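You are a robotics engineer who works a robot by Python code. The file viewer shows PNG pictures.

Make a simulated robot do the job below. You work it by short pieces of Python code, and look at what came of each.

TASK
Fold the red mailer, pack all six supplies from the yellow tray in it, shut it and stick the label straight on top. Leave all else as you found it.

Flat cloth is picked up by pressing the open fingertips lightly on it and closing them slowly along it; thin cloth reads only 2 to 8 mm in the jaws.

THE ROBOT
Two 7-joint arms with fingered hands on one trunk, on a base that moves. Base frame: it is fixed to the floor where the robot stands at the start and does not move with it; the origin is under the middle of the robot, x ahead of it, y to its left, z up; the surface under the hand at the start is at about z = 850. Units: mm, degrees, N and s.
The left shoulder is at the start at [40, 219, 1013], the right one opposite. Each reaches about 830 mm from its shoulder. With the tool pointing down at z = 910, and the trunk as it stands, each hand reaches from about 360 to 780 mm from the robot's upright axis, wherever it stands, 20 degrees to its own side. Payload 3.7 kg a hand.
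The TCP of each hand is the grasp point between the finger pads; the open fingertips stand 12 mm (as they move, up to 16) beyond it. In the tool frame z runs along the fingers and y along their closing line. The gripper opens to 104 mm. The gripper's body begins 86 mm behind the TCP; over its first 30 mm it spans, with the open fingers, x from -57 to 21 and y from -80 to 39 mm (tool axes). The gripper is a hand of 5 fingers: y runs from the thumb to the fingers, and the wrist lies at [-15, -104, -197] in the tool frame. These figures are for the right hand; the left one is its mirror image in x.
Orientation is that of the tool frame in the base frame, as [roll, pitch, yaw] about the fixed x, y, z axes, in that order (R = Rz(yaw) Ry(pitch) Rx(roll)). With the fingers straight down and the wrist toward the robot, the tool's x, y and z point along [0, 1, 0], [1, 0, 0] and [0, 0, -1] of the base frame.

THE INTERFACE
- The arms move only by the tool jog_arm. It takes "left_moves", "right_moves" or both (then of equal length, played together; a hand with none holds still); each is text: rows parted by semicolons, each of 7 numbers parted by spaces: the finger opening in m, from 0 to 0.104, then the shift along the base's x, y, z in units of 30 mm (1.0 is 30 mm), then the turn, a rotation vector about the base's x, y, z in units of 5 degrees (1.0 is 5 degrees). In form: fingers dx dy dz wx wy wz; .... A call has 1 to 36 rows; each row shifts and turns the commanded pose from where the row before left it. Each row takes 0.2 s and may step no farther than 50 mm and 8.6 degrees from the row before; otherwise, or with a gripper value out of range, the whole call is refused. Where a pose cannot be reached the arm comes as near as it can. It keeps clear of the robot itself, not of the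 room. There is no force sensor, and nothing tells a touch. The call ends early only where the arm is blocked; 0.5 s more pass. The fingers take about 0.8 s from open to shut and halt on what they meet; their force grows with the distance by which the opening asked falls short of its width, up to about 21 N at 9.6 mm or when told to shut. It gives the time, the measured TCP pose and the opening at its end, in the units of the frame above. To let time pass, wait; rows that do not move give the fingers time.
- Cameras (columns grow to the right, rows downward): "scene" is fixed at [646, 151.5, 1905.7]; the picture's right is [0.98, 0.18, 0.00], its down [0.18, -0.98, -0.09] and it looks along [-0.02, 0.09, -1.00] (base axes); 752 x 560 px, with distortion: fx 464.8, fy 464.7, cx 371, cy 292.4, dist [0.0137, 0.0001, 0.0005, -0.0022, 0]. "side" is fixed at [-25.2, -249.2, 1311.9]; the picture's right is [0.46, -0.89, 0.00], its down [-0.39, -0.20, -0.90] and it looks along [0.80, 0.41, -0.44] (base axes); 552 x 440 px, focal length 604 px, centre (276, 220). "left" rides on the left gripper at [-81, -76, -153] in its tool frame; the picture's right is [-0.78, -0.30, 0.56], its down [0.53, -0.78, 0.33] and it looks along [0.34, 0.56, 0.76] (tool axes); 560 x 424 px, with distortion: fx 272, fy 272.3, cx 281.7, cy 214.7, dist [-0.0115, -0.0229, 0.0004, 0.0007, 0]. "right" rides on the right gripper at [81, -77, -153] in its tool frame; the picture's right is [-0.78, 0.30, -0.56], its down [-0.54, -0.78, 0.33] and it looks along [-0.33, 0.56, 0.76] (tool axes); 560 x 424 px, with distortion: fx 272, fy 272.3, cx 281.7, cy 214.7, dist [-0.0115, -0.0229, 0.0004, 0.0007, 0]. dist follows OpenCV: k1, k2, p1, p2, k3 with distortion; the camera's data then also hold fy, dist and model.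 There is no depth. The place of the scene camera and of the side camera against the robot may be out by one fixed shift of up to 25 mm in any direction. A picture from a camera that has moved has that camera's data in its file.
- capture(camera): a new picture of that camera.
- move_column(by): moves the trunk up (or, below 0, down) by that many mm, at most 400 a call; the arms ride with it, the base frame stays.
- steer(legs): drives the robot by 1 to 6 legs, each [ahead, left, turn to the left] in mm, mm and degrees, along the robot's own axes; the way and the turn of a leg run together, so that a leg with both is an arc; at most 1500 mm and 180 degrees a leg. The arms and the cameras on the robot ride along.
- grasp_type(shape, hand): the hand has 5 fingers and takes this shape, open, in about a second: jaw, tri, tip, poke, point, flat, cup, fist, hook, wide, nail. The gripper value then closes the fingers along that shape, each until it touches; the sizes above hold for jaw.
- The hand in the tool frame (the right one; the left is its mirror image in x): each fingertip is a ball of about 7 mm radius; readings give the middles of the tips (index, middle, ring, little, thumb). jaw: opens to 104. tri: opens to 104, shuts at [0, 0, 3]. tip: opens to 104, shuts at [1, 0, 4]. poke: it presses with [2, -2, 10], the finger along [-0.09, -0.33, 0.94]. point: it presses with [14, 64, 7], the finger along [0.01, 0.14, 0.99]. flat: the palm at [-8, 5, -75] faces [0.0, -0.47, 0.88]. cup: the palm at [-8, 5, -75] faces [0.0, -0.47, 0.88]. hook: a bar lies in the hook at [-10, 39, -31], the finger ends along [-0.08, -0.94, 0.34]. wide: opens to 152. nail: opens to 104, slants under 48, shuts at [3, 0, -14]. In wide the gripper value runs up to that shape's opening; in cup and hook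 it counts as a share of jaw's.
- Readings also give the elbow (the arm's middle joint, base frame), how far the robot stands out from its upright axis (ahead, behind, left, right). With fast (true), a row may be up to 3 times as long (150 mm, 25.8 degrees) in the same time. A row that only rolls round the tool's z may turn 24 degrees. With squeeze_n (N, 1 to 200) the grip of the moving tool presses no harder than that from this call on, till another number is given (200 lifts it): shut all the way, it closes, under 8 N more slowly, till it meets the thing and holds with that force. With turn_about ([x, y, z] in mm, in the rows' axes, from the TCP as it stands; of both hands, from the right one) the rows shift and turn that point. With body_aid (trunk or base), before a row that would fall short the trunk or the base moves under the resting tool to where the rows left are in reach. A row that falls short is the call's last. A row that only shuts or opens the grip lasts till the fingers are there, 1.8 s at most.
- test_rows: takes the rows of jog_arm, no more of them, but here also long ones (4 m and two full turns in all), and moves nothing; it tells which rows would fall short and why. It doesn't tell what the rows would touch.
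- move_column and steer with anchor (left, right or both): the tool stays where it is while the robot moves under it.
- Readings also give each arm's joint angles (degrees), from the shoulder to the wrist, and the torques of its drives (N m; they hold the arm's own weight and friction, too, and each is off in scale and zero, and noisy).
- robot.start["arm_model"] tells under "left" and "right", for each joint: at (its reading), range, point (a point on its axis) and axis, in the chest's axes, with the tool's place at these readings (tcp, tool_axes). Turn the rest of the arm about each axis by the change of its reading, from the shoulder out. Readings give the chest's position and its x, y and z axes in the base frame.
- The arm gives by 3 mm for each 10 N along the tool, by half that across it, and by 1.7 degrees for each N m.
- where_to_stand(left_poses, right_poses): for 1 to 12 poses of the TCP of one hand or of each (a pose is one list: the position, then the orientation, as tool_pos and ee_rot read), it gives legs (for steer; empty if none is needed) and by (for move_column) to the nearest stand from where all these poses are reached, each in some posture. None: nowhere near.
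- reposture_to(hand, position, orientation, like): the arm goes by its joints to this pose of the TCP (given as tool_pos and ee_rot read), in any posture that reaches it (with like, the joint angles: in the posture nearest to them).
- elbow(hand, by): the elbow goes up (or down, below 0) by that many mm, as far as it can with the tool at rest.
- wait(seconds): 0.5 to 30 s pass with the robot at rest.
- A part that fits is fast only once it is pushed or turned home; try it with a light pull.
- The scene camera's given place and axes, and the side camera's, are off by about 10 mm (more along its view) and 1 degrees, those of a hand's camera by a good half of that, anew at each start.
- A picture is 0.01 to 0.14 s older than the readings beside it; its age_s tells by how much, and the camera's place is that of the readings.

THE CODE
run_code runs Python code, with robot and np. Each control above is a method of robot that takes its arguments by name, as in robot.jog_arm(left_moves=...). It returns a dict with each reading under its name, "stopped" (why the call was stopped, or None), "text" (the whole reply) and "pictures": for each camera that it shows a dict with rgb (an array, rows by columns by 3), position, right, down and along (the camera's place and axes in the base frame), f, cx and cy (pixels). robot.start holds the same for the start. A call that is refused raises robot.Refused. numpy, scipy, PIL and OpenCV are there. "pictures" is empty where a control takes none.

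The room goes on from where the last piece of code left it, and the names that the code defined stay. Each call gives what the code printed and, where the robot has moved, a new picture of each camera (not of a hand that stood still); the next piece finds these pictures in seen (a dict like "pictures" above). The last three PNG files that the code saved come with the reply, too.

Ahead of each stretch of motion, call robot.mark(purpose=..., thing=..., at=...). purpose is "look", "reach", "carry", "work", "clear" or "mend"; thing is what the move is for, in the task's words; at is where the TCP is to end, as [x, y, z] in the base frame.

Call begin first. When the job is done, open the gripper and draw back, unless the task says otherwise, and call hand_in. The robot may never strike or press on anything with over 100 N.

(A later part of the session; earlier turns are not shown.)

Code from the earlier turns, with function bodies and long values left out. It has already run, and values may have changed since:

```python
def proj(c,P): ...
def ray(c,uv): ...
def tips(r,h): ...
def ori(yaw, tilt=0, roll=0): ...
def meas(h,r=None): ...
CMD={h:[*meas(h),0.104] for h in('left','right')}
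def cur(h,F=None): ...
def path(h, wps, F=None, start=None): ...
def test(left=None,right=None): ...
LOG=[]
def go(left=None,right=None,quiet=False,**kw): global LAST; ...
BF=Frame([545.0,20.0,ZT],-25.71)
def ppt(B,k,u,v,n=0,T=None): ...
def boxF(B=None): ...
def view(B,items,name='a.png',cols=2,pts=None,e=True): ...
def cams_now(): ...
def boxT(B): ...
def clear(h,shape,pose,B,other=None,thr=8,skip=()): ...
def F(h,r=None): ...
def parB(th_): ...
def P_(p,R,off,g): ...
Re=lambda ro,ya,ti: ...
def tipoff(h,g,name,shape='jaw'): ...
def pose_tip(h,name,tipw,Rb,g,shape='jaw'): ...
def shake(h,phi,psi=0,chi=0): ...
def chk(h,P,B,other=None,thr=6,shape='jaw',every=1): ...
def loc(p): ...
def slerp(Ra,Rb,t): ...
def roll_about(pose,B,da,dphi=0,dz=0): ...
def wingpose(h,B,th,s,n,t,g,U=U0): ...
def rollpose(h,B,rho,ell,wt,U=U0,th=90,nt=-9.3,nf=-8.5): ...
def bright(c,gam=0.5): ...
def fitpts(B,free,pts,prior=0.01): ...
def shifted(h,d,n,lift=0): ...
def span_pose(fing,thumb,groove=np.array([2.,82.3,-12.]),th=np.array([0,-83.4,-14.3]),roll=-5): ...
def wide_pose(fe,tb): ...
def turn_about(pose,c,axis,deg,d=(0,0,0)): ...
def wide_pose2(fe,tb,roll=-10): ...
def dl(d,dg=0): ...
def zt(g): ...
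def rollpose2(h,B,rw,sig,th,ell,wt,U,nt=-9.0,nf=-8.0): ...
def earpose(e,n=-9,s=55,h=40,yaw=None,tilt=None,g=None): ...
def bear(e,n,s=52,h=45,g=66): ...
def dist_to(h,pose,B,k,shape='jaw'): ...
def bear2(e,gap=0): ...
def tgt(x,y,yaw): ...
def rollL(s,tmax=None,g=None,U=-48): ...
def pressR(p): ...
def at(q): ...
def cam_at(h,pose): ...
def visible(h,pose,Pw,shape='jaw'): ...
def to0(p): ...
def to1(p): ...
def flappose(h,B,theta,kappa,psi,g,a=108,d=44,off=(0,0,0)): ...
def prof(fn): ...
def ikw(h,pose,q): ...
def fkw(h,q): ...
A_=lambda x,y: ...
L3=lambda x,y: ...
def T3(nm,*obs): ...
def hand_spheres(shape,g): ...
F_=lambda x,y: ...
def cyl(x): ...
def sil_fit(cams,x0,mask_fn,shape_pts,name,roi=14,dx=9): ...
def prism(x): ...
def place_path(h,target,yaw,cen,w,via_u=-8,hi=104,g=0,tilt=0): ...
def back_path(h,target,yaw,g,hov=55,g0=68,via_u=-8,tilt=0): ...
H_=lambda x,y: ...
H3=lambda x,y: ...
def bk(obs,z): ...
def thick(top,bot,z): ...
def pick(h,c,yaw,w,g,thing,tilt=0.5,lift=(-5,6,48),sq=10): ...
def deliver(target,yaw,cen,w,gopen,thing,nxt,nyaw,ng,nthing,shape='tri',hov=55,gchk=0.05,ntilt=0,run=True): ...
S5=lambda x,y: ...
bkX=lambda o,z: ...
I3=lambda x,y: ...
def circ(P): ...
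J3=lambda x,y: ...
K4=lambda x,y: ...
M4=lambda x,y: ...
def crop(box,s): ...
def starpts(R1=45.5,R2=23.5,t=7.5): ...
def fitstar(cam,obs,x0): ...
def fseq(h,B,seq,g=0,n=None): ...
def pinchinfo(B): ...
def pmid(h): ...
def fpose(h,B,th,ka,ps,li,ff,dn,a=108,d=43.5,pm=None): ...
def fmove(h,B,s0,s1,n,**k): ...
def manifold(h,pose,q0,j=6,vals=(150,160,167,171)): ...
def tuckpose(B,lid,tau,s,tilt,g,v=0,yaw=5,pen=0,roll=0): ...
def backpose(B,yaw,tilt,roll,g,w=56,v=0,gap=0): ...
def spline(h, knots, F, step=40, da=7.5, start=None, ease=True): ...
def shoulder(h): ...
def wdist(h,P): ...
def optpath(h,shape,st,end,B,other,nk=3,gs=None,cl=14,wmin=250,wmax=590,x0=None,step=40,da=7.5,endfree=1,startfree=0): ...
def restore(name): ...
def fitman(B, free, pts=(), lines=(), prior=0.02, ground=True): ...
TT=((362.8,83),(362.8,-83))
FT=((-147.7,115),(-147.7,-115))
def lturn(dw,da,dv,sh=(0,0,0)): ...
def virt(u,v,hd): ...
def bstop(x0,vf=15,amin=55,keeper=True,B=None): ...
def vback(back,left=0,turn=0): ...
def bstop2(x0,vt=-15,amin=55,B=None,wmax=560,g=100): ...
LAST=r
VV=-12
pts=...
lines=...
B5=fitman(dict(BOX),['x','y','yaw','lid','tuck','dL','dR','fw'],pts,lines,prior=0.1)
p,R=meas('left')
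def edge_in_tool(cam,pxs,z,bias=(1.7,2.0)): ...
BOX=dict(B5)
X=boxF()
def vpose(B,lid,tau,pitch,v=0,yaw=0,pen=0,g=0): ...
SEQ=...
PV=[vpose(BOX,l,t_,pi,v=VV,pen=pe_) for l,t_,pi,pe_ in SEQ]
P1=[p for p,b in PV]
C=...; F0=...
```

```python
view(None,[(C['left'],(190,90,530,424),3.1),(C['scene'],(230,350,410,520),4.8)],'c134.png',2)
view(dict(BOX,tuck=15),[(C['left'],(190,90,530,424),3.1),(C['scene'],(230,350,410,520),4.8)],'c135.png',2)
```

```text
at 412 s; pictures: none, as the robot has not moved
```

View /workdir/runs/start0/c135.png

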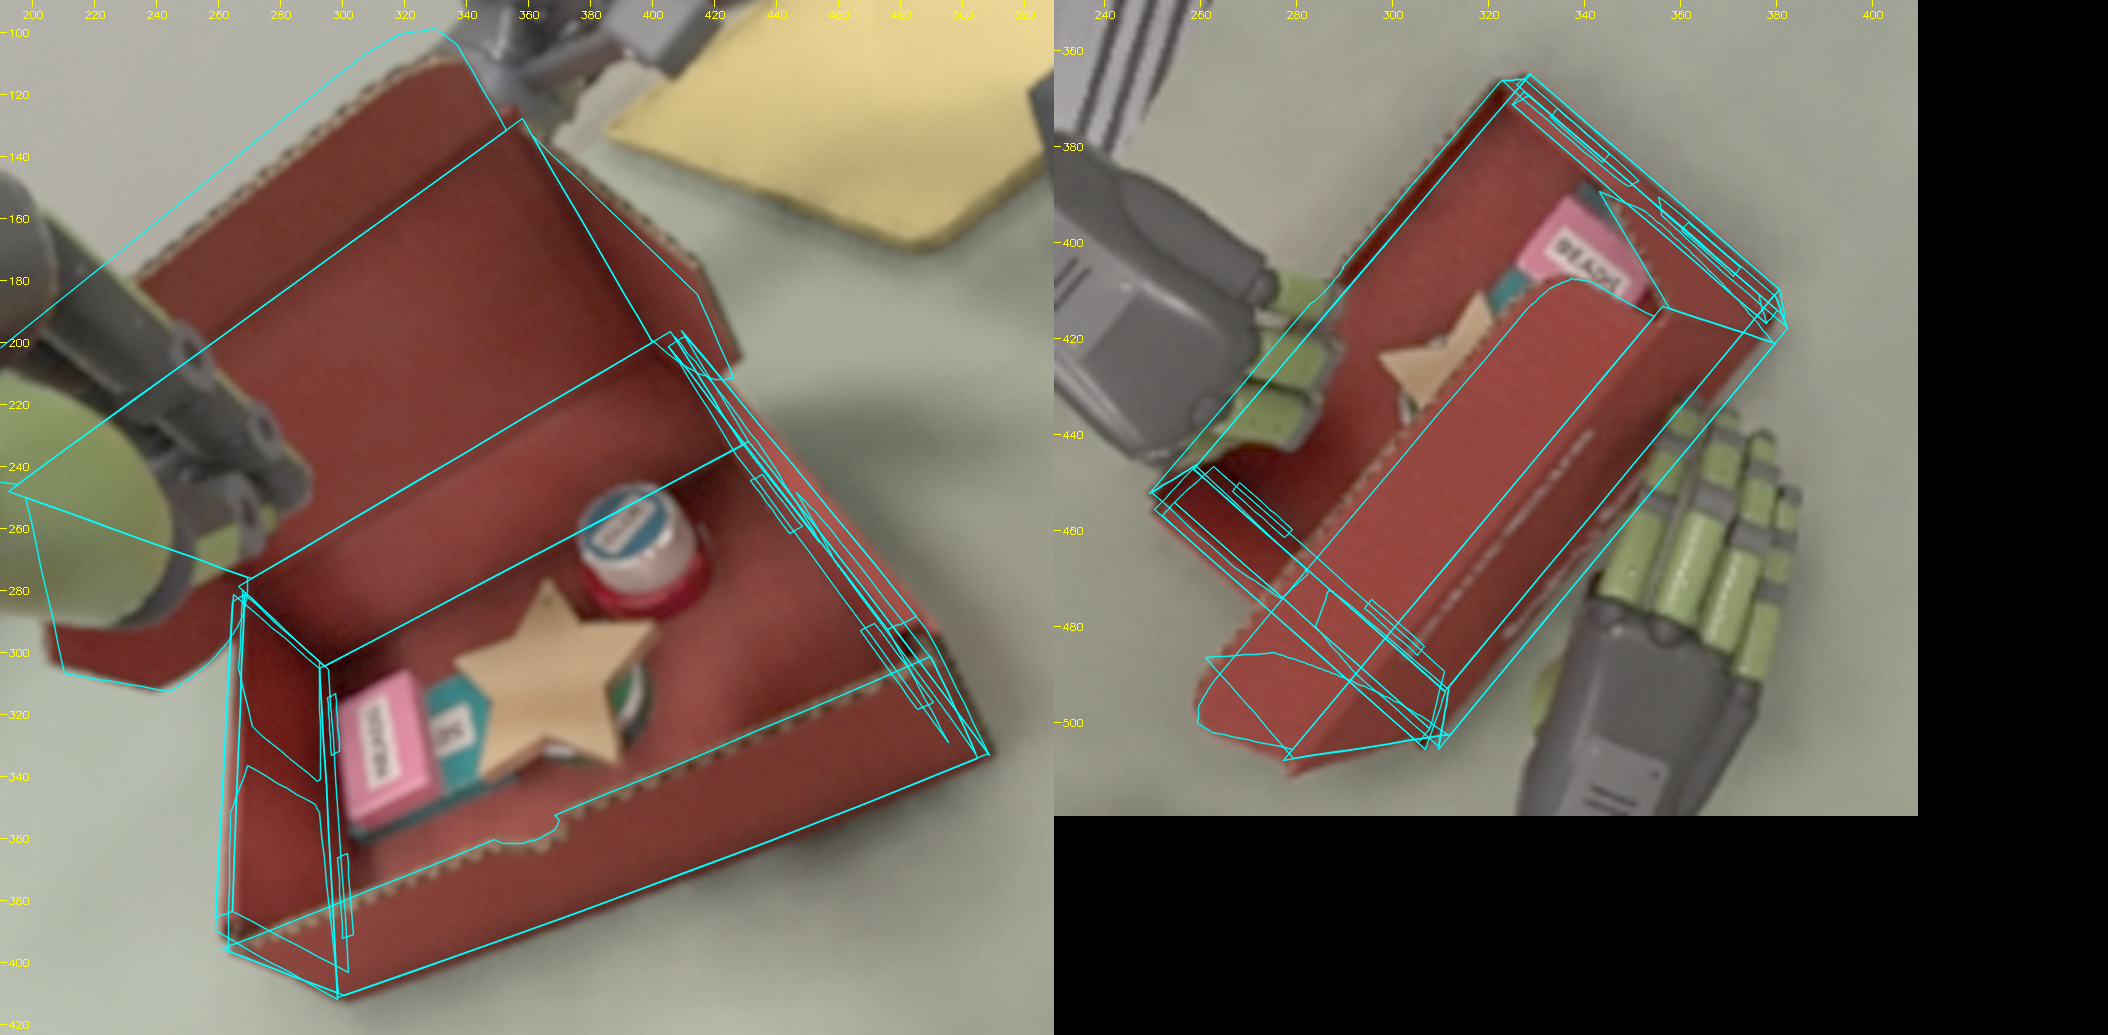

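View /workdir/runs/start0/c134.png

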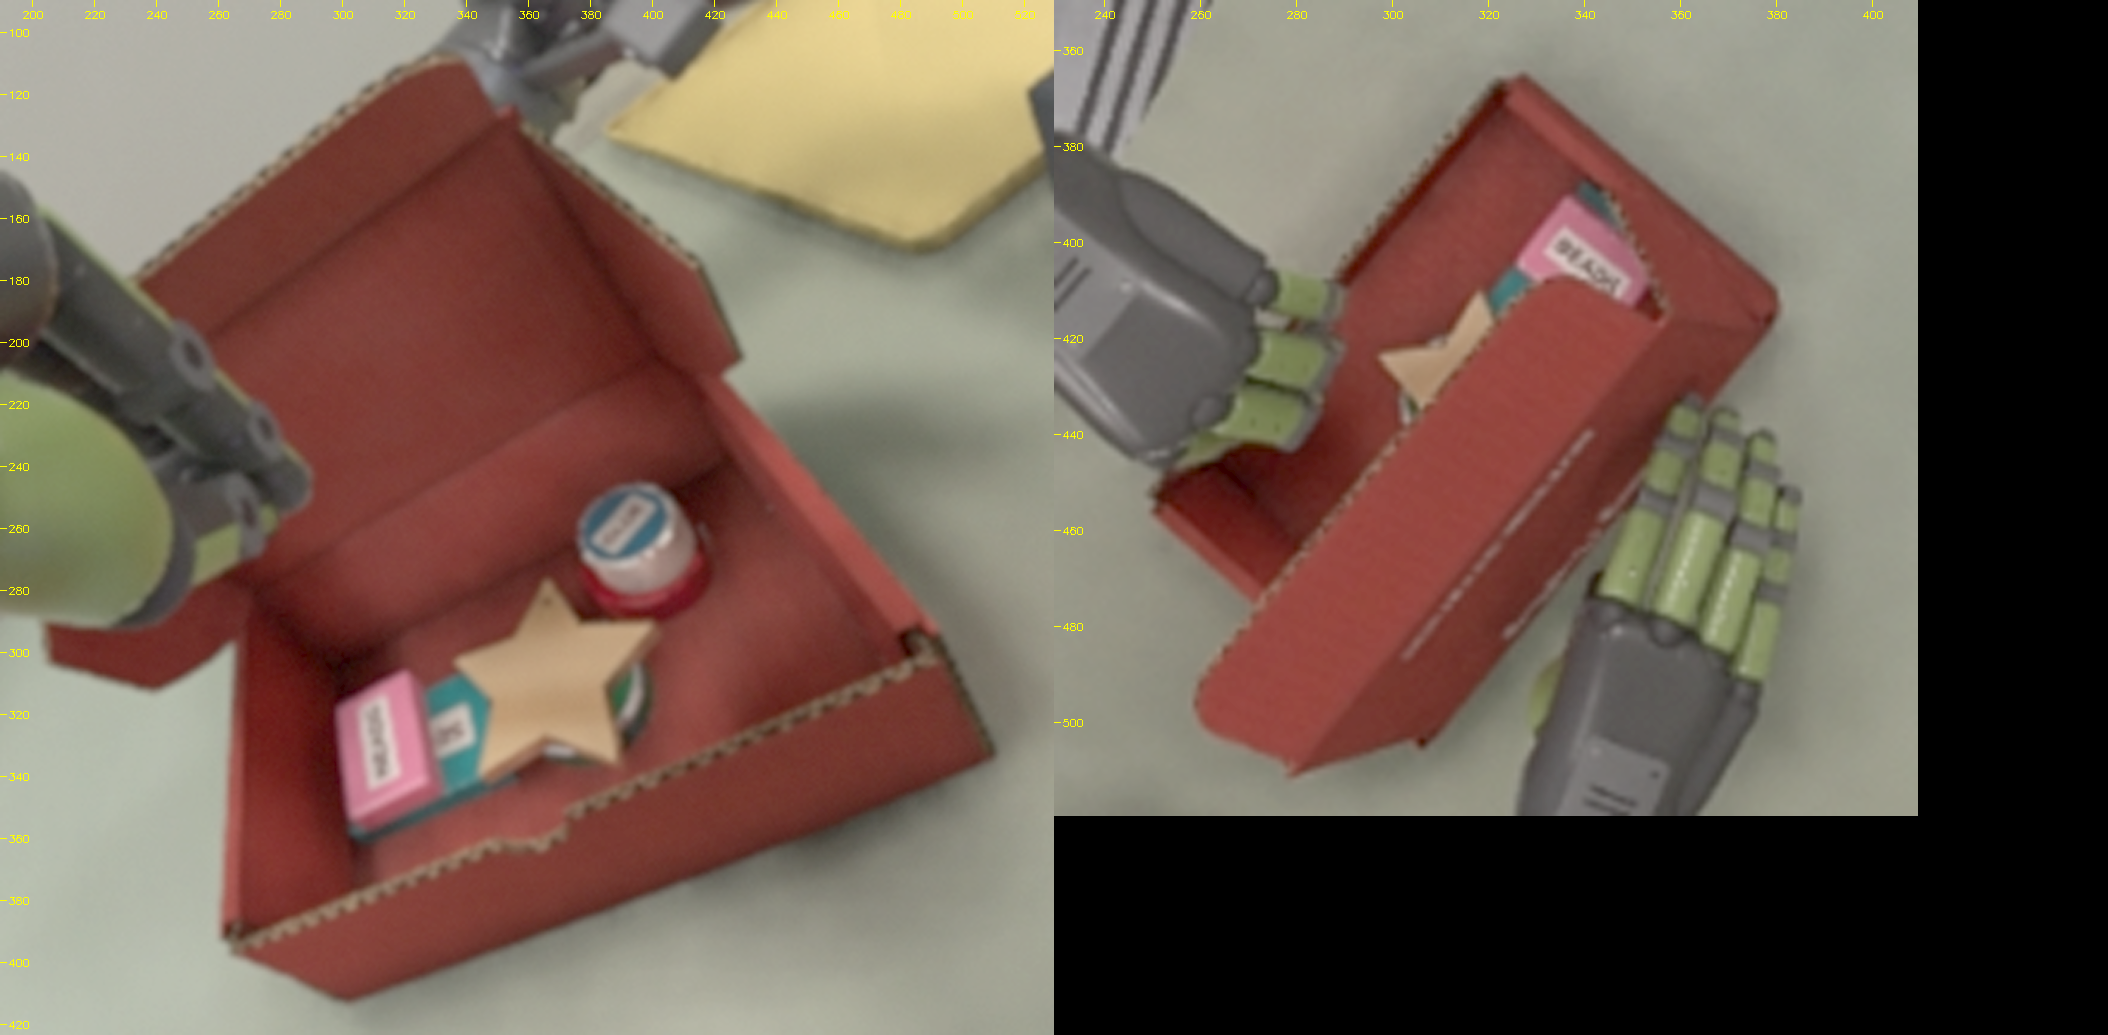

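```python
pts=[(C['left'],'lid',297.6,-107.4,(355.5,124)),(C['left'],'dR',269.2,-169.2,(414,176)),(C['left'],'dR',213.5,-169.2,(428,205)),(C['left'],'dL',269.2,169.2,(206,303)),(C['left'],'dL',213.5,169.2,(240,312)),(C['left'],'fw',-147.7,-115.7,(490,301)),(C['left'],'fw',-147.7,115.7,(263,396)),(C['left'],'base',-77.2,118.8,(301,411)),(C['left'],'base',-77.2,-118.8,(509,333)),(C['scene'],'bw',147.7,115.7,(380,415)),(C['scene'],'bw',147.7,-115.7,(306,505)),(C['scene'],'lid',297.6,-107.4,(278.5,511)),(C['scene'],'lid',297.6,107.4,(356,416.5)),(C['scene'],'fw',-147.7,115.7,(323,366.5))]
lines=[(C['left'],'tuck',*TT,(240,174)),(C['left'],'tuck',*TT,(305,122.5)),(C['scene'],'tuck',*TT,(325,411.5)),(C['scene'],'tuck',*TT,(266,484))]
B5=fitman(dict(BOX,tuck=27),['x','y','yaw','lid','tuck','dL','dR','fw','bw'],pts,lines,prior=0.1)
BOX=dict(B5); X=boxF()
RP=('right','jaw',(meas('right')[0],CMD['right'][1],0.1)); print(clear(*RP,BOX,thr=15),X.l(tips(LAST,'right'))[[0,4]].round(1))
def tpinch(B,lid,tau,pitch,s=53,v=-12,g=0,back=0,pen=0):
    b=dict(B,lid=lid,tuck=tau); R=X.R@ori(0,90-pitch)
    return (ppt(b,'tuck',297.6+s,v,pen)-R@np.array([0,0,3.0+back]),R,g/1000),b
def tface(B,lid,tau,pitch,s,g,v=-12,pen=0,tip='ixtip'):
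    b=dict(B,lid=lid,tuck=tau)
    return pose_tip('left',tip,ppt(b,'tuck',297.6+s,v-(6 if tip=='ixtip' else 0),-8.3+pen),ori(0,90-pitch),g),b
L0=BOX['lid']; T0=BOX['tuck']
pa,_=tpinch(BOX,L0,T0,48,g=30,back=34); pg,_=tpinch(BOX,L0,T0,48,g=30)
p0,R0b,_=cur('left',X)
AP=spline('left',[((p0+loc(pa)[0])/2+[-9,0,12],slerp(R0b,loc(pa)[1],0.6),30),(*loc(pa)[:2],30)],X,step=25,ease=False)+path('left',[(*loc(pg)[:2],30,14)],X,start=loc(pa))
AP=[(p,R,0.03) for p,R,g in AP]
print([X.l(p[0]).round().tolist() for p in AP]); chk('left',AP,BOX,other=RP,thr=10)
FO=[tpinch(BOX,L0+0.5,t_,pi,pen=2) for t_,pi in ((T0+10,46),(T0+20,43),(T0+30,39),(68,35))]
FA=[tface(BOX,L0+0.5,t_,pi,s,g,pen=pe_) for t_,pi,s,g,pe_ in ((72,35,56,20,3),(76,35,55,44,3),(80,35,54,50,3),(89,35,53,50,4),(98,35,52,50,4),(107,35,51,50,5))]
chk('left',[p for p,b in FA],[b for p,b in FA],other=RP,thr=10)
t=test(left=AP+[p for p,b in FO+FA]); print(wdist('left',AP+[p for p,b in FO+FA]))
```

```text
{'x': (74.7, 0.8), 'y': (-78.1, 0.5), 'yaw': (-4.5, 0.2), 'lid': (20.9, 1.9), 'tuck': (30.7, 1.1), 'dL': (78.2, 1.6), 'dR': (77.8, 0.8), 'fw': (84.6, 0.8), 'bw': (89.6, 1.4)} [-0.  -1.1  0.1 -0.6  0.1  1.6 -0.4  0.1  0.6  0.1  0.8 -0.2 -1.2 -0.4 -2.   0.5  0.3 -0.6  0.5  1.8  1.8 -0.4 -0.1 -0.5  1.7 -1.1 -0.6  0.1 -0.2  0.  -0.3
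  1.3]
{'bw': (6, 'thtip'), 'lid': (-3, 'ixtip')} [[ 65.4  68.4 123.8]
 [ 93.6 -22.4  60.3]]
[[-73.0, -11.0, 239.0], [-62.0, -12.0, 260.0], [-41.0, -12.0, 273.0], [-33.0, -12.0, 265.0], [-26.0, -12.0, 256.0], [-18.0, -12.0, 248.0]]
  left 0 [-45. -12. 202.] {'tuck': (-3, 'midtip')}
  left 1 [-51. -12. 189.] {'tuck': (-3, 'midtip')}
  left 2 [-51. -12. 183.] {'tuck': (-3, 'midtip')}
  left 3 [-49. -12. 174.] {'tuck': (-4, 'midtip')}
  left 4 [-45. -12. 166.] {'tuck': (-4, 'midtip')}
  left 5 [-40. -12. 159.] {'tuck': (-5, 'midtip')}
16 rows: every row is in reach
left fingertips at the last pose, as now bent (base frame): [[536.0, -81.0, 1007.0], [548.0, -67.0, 1009.0], [553.0, -51.0, 1011.0], [553.0, -33.0, 1019.0], [539.0, -71.0, 1009.0]]
[254, 256, 271, 279, 288, 296, 290, 288, 291, 298, 291, 292, 295, 303, 310, 318]
at 413 s; pictures: scene, side
```

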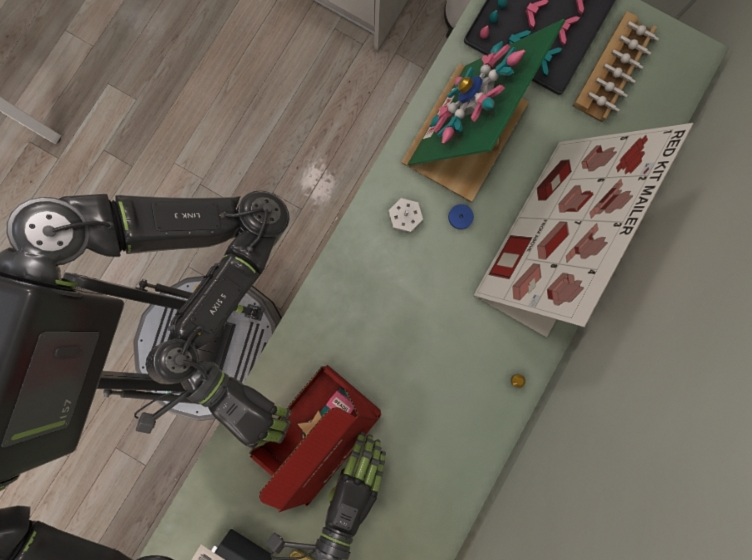

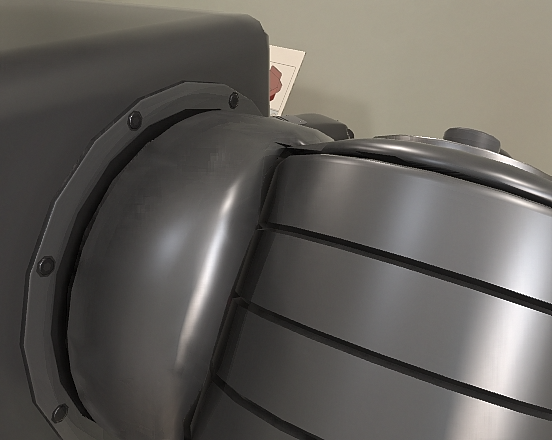

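```python
robot.mark(purpose='reach',thing='tuck flap of the red mailer',at=[float(v) for v in AP[-1][0]])
go(left=AP,quiet=True)
C=cams_now(); Cg=C
go(left=[(*AP[-1][:2],0.0)],squeeze_n=16,quiet=True); print(LAST['left_grip_width'],LAST['left_fingertips'])
F0={h:F(h) for h in F0}
robot.mark(purpose='work',thing='tuck flap of the red mailer',at=[float(v) for v in FA[-1][0][0]])
go(left=[p for p,b in FO]); print({h:(X.R.T@BF.R@(F(h)-F0[h])).round(1) for h in F0},LAST['left_fingertips'],LAST['right_fingertips'][4])
C=cams_now()
view(FO[-1][1],[(C['left'],(150,130,560,424),2.5),(C['scene'],(230,350,410,520),4.5),(C['right'],(0,0,400,424),1.6)],'c136.png',2)
```

```text
0.0 [[-5.6, 6.9, 4.2], [10.0, 7.8, 3.7], [26.4, 8.1, -0.4], [43.1, 3.6, -12.1], [-0.4, -6.5, 2.9]]
t 417.1
left tcp [ 40.4 -88.3 220.3] err [-1.9 -0.7  7.7] [ 0.4 -1.5 -0.1] g 0.0 q [ 45.  30. -75. 130. -32. -65.  74.]
right tcp [157.  -61.5  95.2] err [ 0.5 -1.3  1.9] [0.4 0.3 0.2] g 95.7 q [ 56.  22. -48.  52. 119. -67. -77.]
{'left': array([  1.6,  -0.3, -12.2]), 'right': array([ 0.2, -0.3,  0.3])} [[-5.9, 7.8, 4.5], [11.1, 8.4, 4.3], [27.0, 8.1, -0.6], [42.5, 3.3, -11.7], [-0.9, -5.0, 3.2]] [-0.7, -57.6, 1.8]
at 417 s; pictures: scene, left, side
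```

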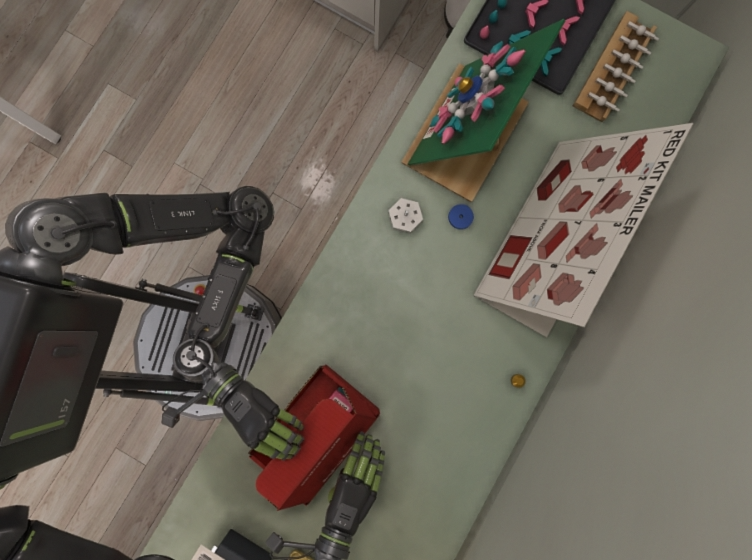

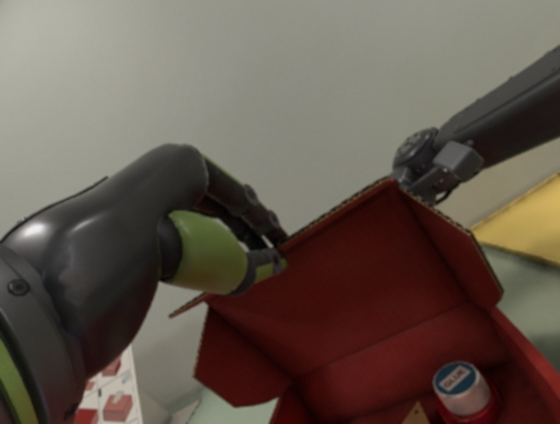

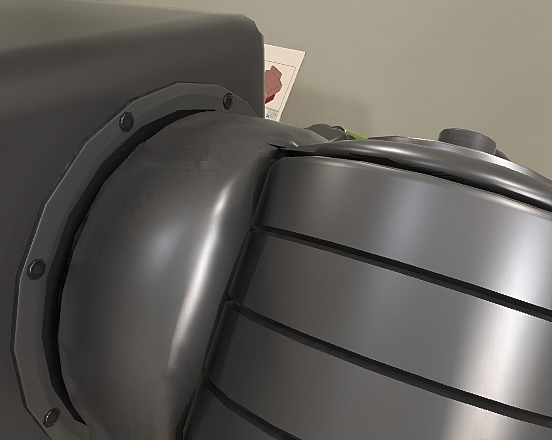

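```python
view(dict(BOX,tuck=58,lid=22),[(C['left'],(150,130,560,424),2.6),(C['scene'],(230,350,410,520),4.5)],'c136.png',2)
view(None,[(C['left'],(150,130,560,424),2.6),(C['scene'],(230,350,410,520),4.5)],'c137.png',2)
```

```text
at 417 s; pictures: none, as the robot has not moved
```

View /workdir/runs/start0/c136.png

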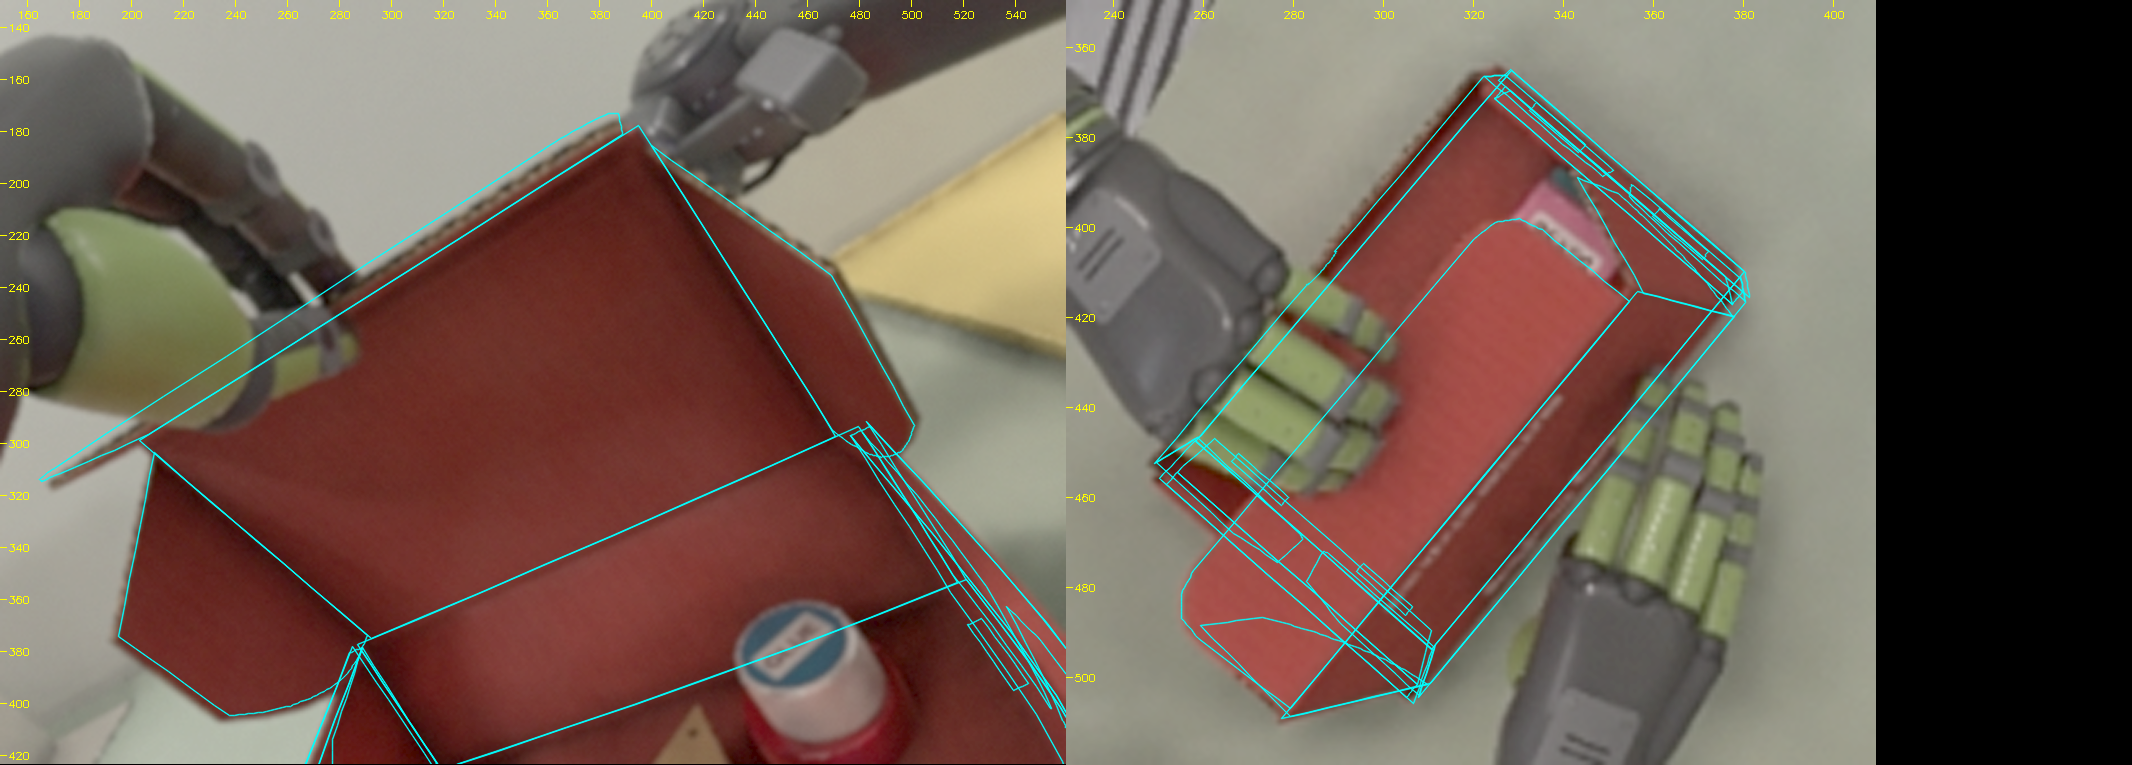

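```python
B_=dict(BOX,tuck=61,lid=22); R,t=boxT(B_)['tuck']; print(((tips(LAST,'left')-t)@R-[297.6,0,0]).round(1))
def shiftB(B,du):
    a=np.radians(B['yaw']); return dict(B,x=B['x']+du*np.cos(a),y=B['y']+du*np.sin(a))
FA=[tface(shiftB(BOX,du),22,t_,35,s,g,pen=pe_) for t_,s,g,pe_,du in ((67,50,10,7,0),(74,50,22,7,0),(82,50.5,32,8,1),(90,50.5,36,8,3),(98,50.5,36,9,5),(105,50.5,36,9,6))]
print(cur('left',X)[0],[X.l(p[0]).round().tolist() for p,b in FA])
chk('left',[p for p,b in FA],[b for p,b in FA],other=RP,thr=10)
if 'every row' in test(left=[p for p,b in FA]):
    robot.mark(purpose='work',thing='tuck flap of the red mailer',at=[float(v) for v in FA[-1][0][0]])
    go(left=[p for p,b in FA]); print({h:(X.R.T@BF.R@(F(h)-F0[h])).round(1) for h in F0},LAST['left_fingertips'],LAST['right_fingertips'][4])
    C=cams_now()
    view(FA[-1][1],[(C['left'],(130,100,560,424),2.5),(C['scene'],(230,350,410,520),4.5),(C['right'],(0,0,400,424),1.6)],'c138.png',2)
```

```text
[[ 49.  -18.8  -6.7]
 [ 48.9  -1.8  -7.5]
 [ 53.5  14.1  -9.5]
 [ 65.5  29.6 -10.2]
 [ 55.8 -13.7   4.2]]
[-31.48 -12.   212.63] [[-37.0, -12.0, 206.0], [-41.0, -12.0, 195.0], [-42.0, -12.0, 183.0], [-39.0, -12.0, 175.0], [-33.0, -12.0, 167.0], [-29.0, -12.0, 162.0]]
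  left 0 [-37. -12. 206.] {'tuck': (-7, 'ixtip')}
  left 1 [-41. -12. 195.] {'tuck': (-7, 'ixtip')}
  left 2 [-42. -12. 183.] {'tuck': (-7, 'ixtip')}
  left 3 [-39. -12. 175.] {'tuck': (-7, 'ixtip')}
  left 4 [-33. -12. 167.] {'tuck': (-7, 'ixtip')}
  left 5 [-29. -12. 162.] {'tuck': (-7, 'ixtip')}
6 rows: every row is in reach
left fingertips at the last pose, as now bent (base frame): [[550.0, -88.0, 1016.0], [559.0, -74.0, 1016.0], [563.0, -57.0, 1018.0], [561.0, -39.0, 1021.0], [545.0, -79.0, 1005.0]]
t 418.7
left tcp [ 43.6 -88.3 163.1] err [-1.2 -0.5  0.8] [ 0.1 -0.3 -0.1] g 42.1 q [ 40.  30. -78. 124. -41. -60.  80.]
right tcp [158.1 -61.   95.7] err [ 1.6 -0.8  2.4] [ 0.3  0.2 -0.1] g 94.6 q [ 55.  22. -48.  53. 119. -67. -77.]
{'left': array([ 3. , -0.9, -2.4]), 'right': array([-3. , -2.7,  1.5])} [[-5.8, 28.1, 4.6], [9.5, 31.5, 3.3], [27.2, 25.1, 0.0], [43.5, 26.5, -11.5], [-0.6, -26.5, 3.8]] [-0.7, -57.6, 1.8]
at 419 s; pictures: scene, left, side
```

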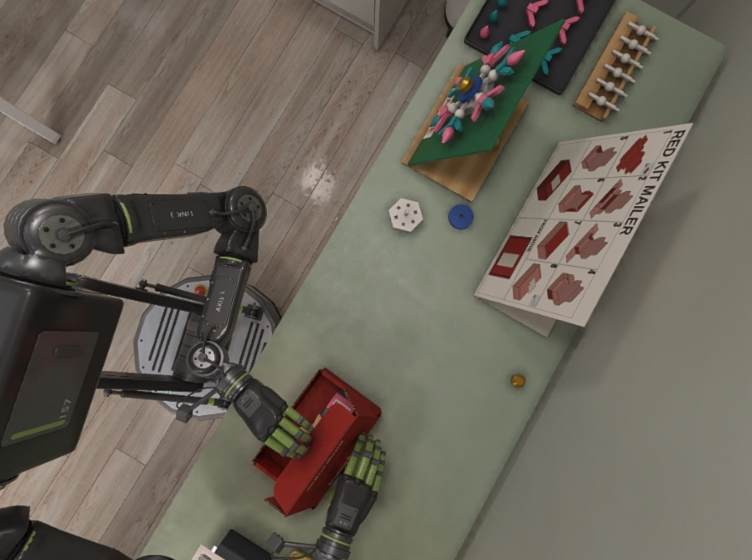

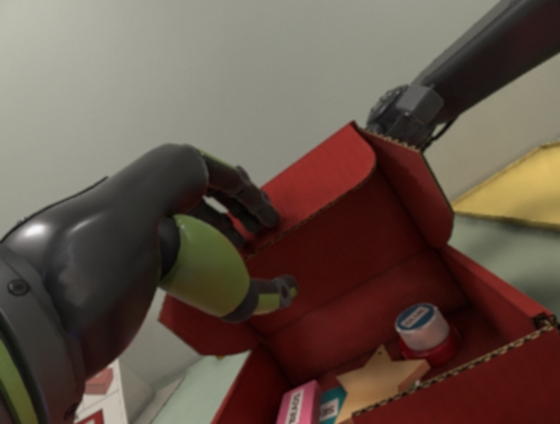

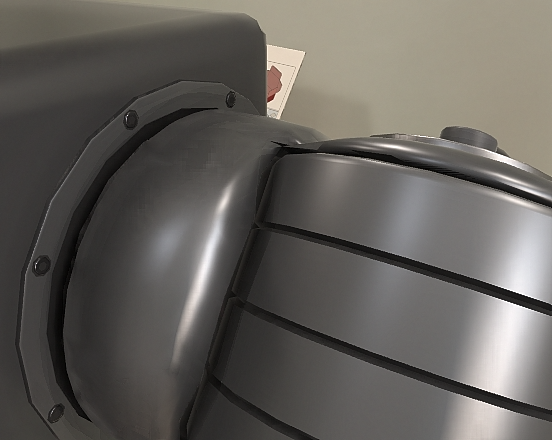

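```python
view(None,[(C['left'],(140,100,560,424),2.5),(C['scene'],(230,350,410,520),4.7)],'c139.png',2)
```

```text
at 419 s; pictures: none, as the robot has not moved
```

View /workdir/runs/start0/c139.png

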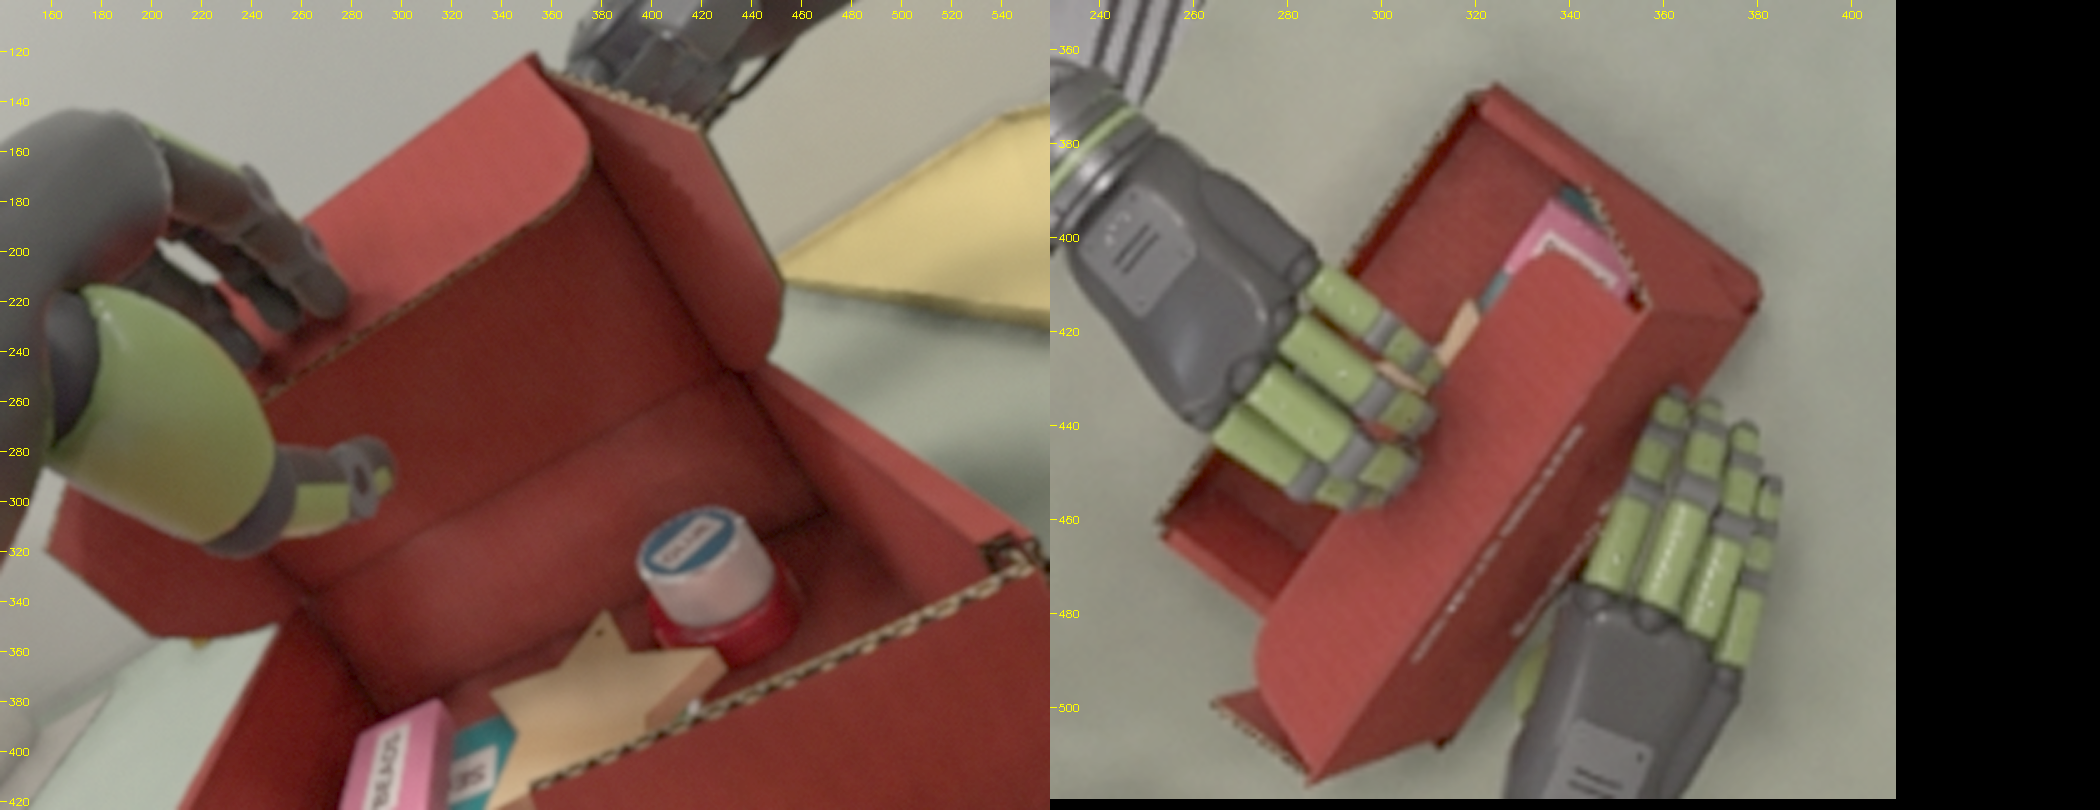

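View /workdir/runs/start0/c138.png

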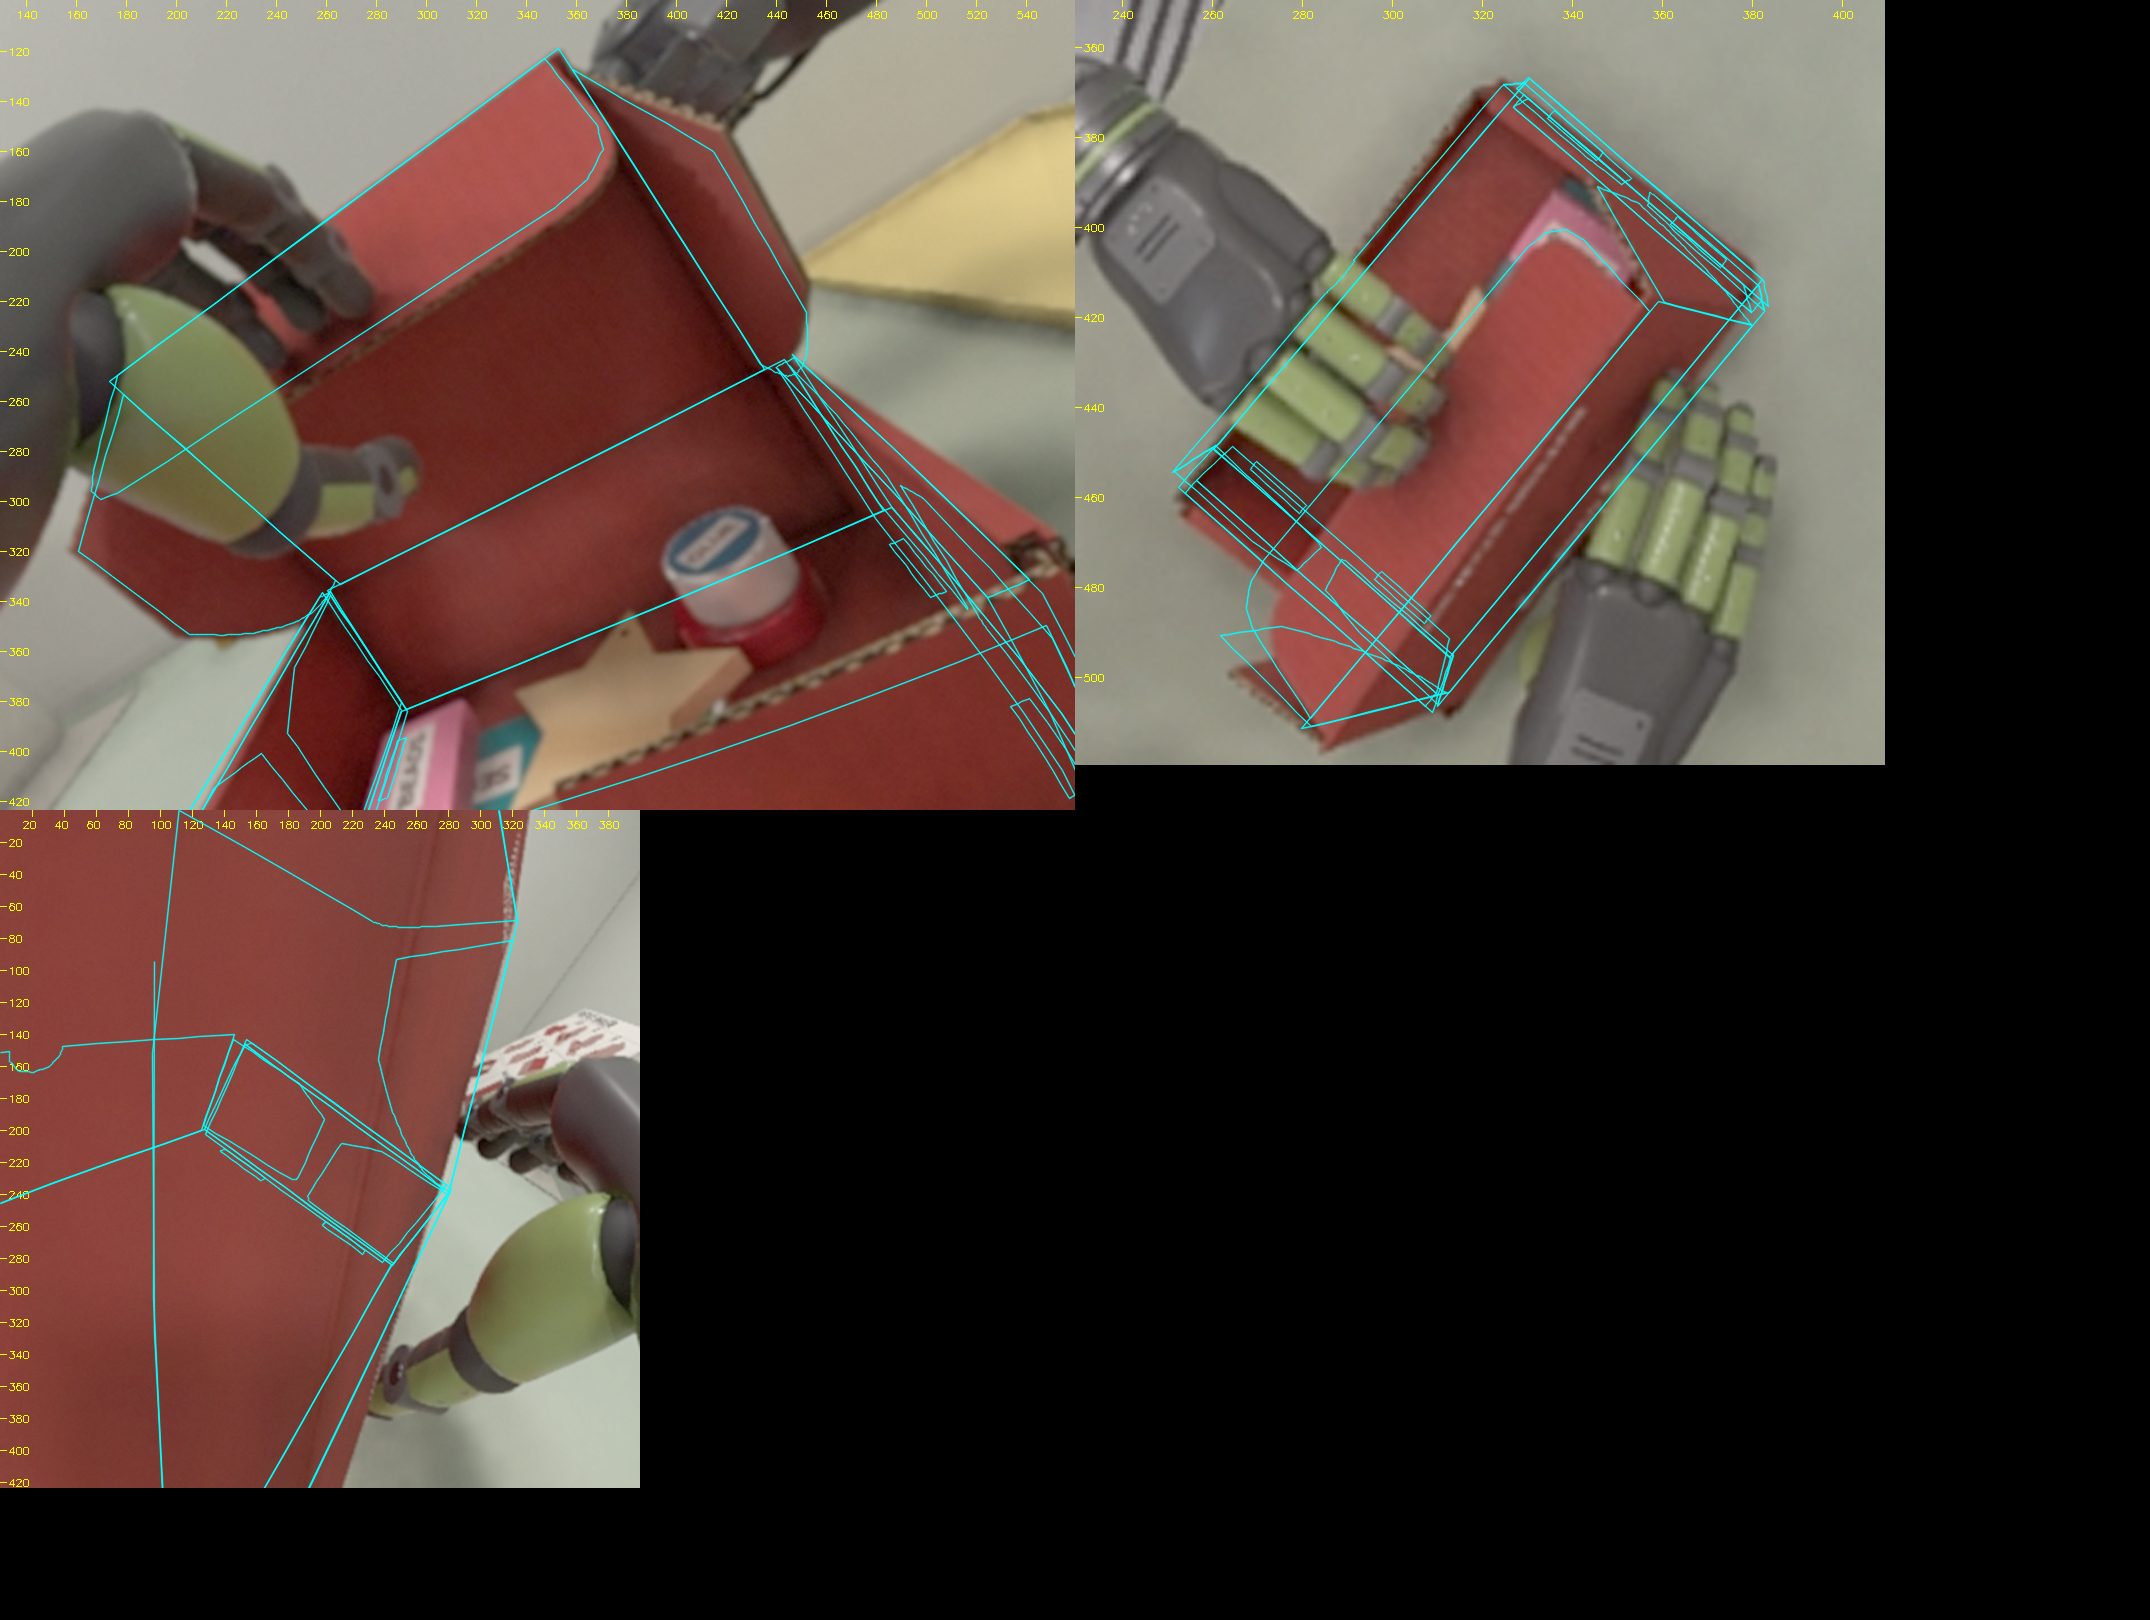

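```python
pts=[(C['left'],'lid',297.6,-107.4,(353,120.5)),(C['left'],'dR',269.2,-169.2,(420,151)),(C['left'],'dR',213.5,-169.2,(453,211)),(C['left'],'dL',269.2,169.2,(158,319)),(C['left'],'dL',213.5,169.2,(203,354)),(C['scene'],'bw',147.7,115.7,(380,413)),(C['scene'],'bw',147.7,-115.7,(313,508)),(C['scene'],'lid',297.6,-107.4,(285,516)),(C['scene'],'lid',297.6,107.4,(357,415)),(C['scene'],'fw',-147.7,115.7,(319.5,370)),(C['scene'],'fw',-147.7,-115.7,(252.5,461)),(C['scene'],'dR',269.2,-169.2,(264.5,499)),(C['left'],'base',77.2,-109.8,(471,306))]
lines=[(C['left'],'tuck',*TT,(250,255)),(C['left'],'tuck',*TT,(355,187)),(C['scene'],'tuck',*TT,(326,412)),(C['scene'],'tuck',*TT,(283,471)),(C['left'],'fw',*FT,(360,412)),(C['left'],'fw',*FT,(540,332)),(C['right'],'bw',(147.7,115),(147.7,-115),(230,372)),(C['right'],'lid',(147.7,107.4),(297.6,107.4),(300,150))]
B5=fitman(dict(BOX,tuck=108,yaw=0),['x','y','yaw','lid','tuck','dL','dR','ry','rx','bw'],pts,lines,prior=0.1)
R,t=boxT(B5)['tuck']; print(((tips(LAST,'left')-t)@R-[297.6,0,0]).round(1))
RP=('right','jaw',(meas('right')[0],CMD['right'][1],0.1)); print(clear(*RP,B5,thr=15))
for l in LOG[-4:]: print(l['left_joint torques'])
```

```text
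{'x': (79.8, 1.8), 'y': (-80.4, 0.8), 'yaw': (-0.4, 0.3), 'lid': (23.4, 1.5), 'tuck': (112.0, 0.8), 'dL': (78.0, 1.5), 'dR': (73.5, 0.8), 'ry': (0.8, 0.4), 'rx': (0.1, 0.2), 'bw': (87.9, 1.2)} [-0.1 -0.2 -0.  -0.5  0.2  3.   0.6  0.1 -0.3  0.7  1.5  2.5  2.1  0.3  0.2  0.4  0.7  0.8 -0.5 -0.9 -0.8 -0.5 -0.1  0.4 -0.6 -1.2 -0.1 -0.2 -0.4 -0.4 -1.
  0.6  0.4 -1.5]
[[ 52.5 -15.2  -9.1]
 [ 48.6   0.  -10.3]
 [ 54.6  18.2 -11.3]
 [ 54.9  35.  -22. ]
 [105.6  -7.6   2.5]]
{'bw': (-4, 'th2'), 'lid': (-6, 'ixtip')}
[11.06, 0.63, 5.62, 2.86, -1.0, 0.47, 0.11]
[10.66, 0.59, 5.15, 2.48, -0.93, 0.63, 0.15]
[4.45, 2.95, 0.31, -0.11, 1.54, -0.64, 0.1]
[8.13, 0.89, 4.28, 3.08, -0.37, 0.26, 0.09]
at 419 s; pictures: none, as the robot has not moved
```

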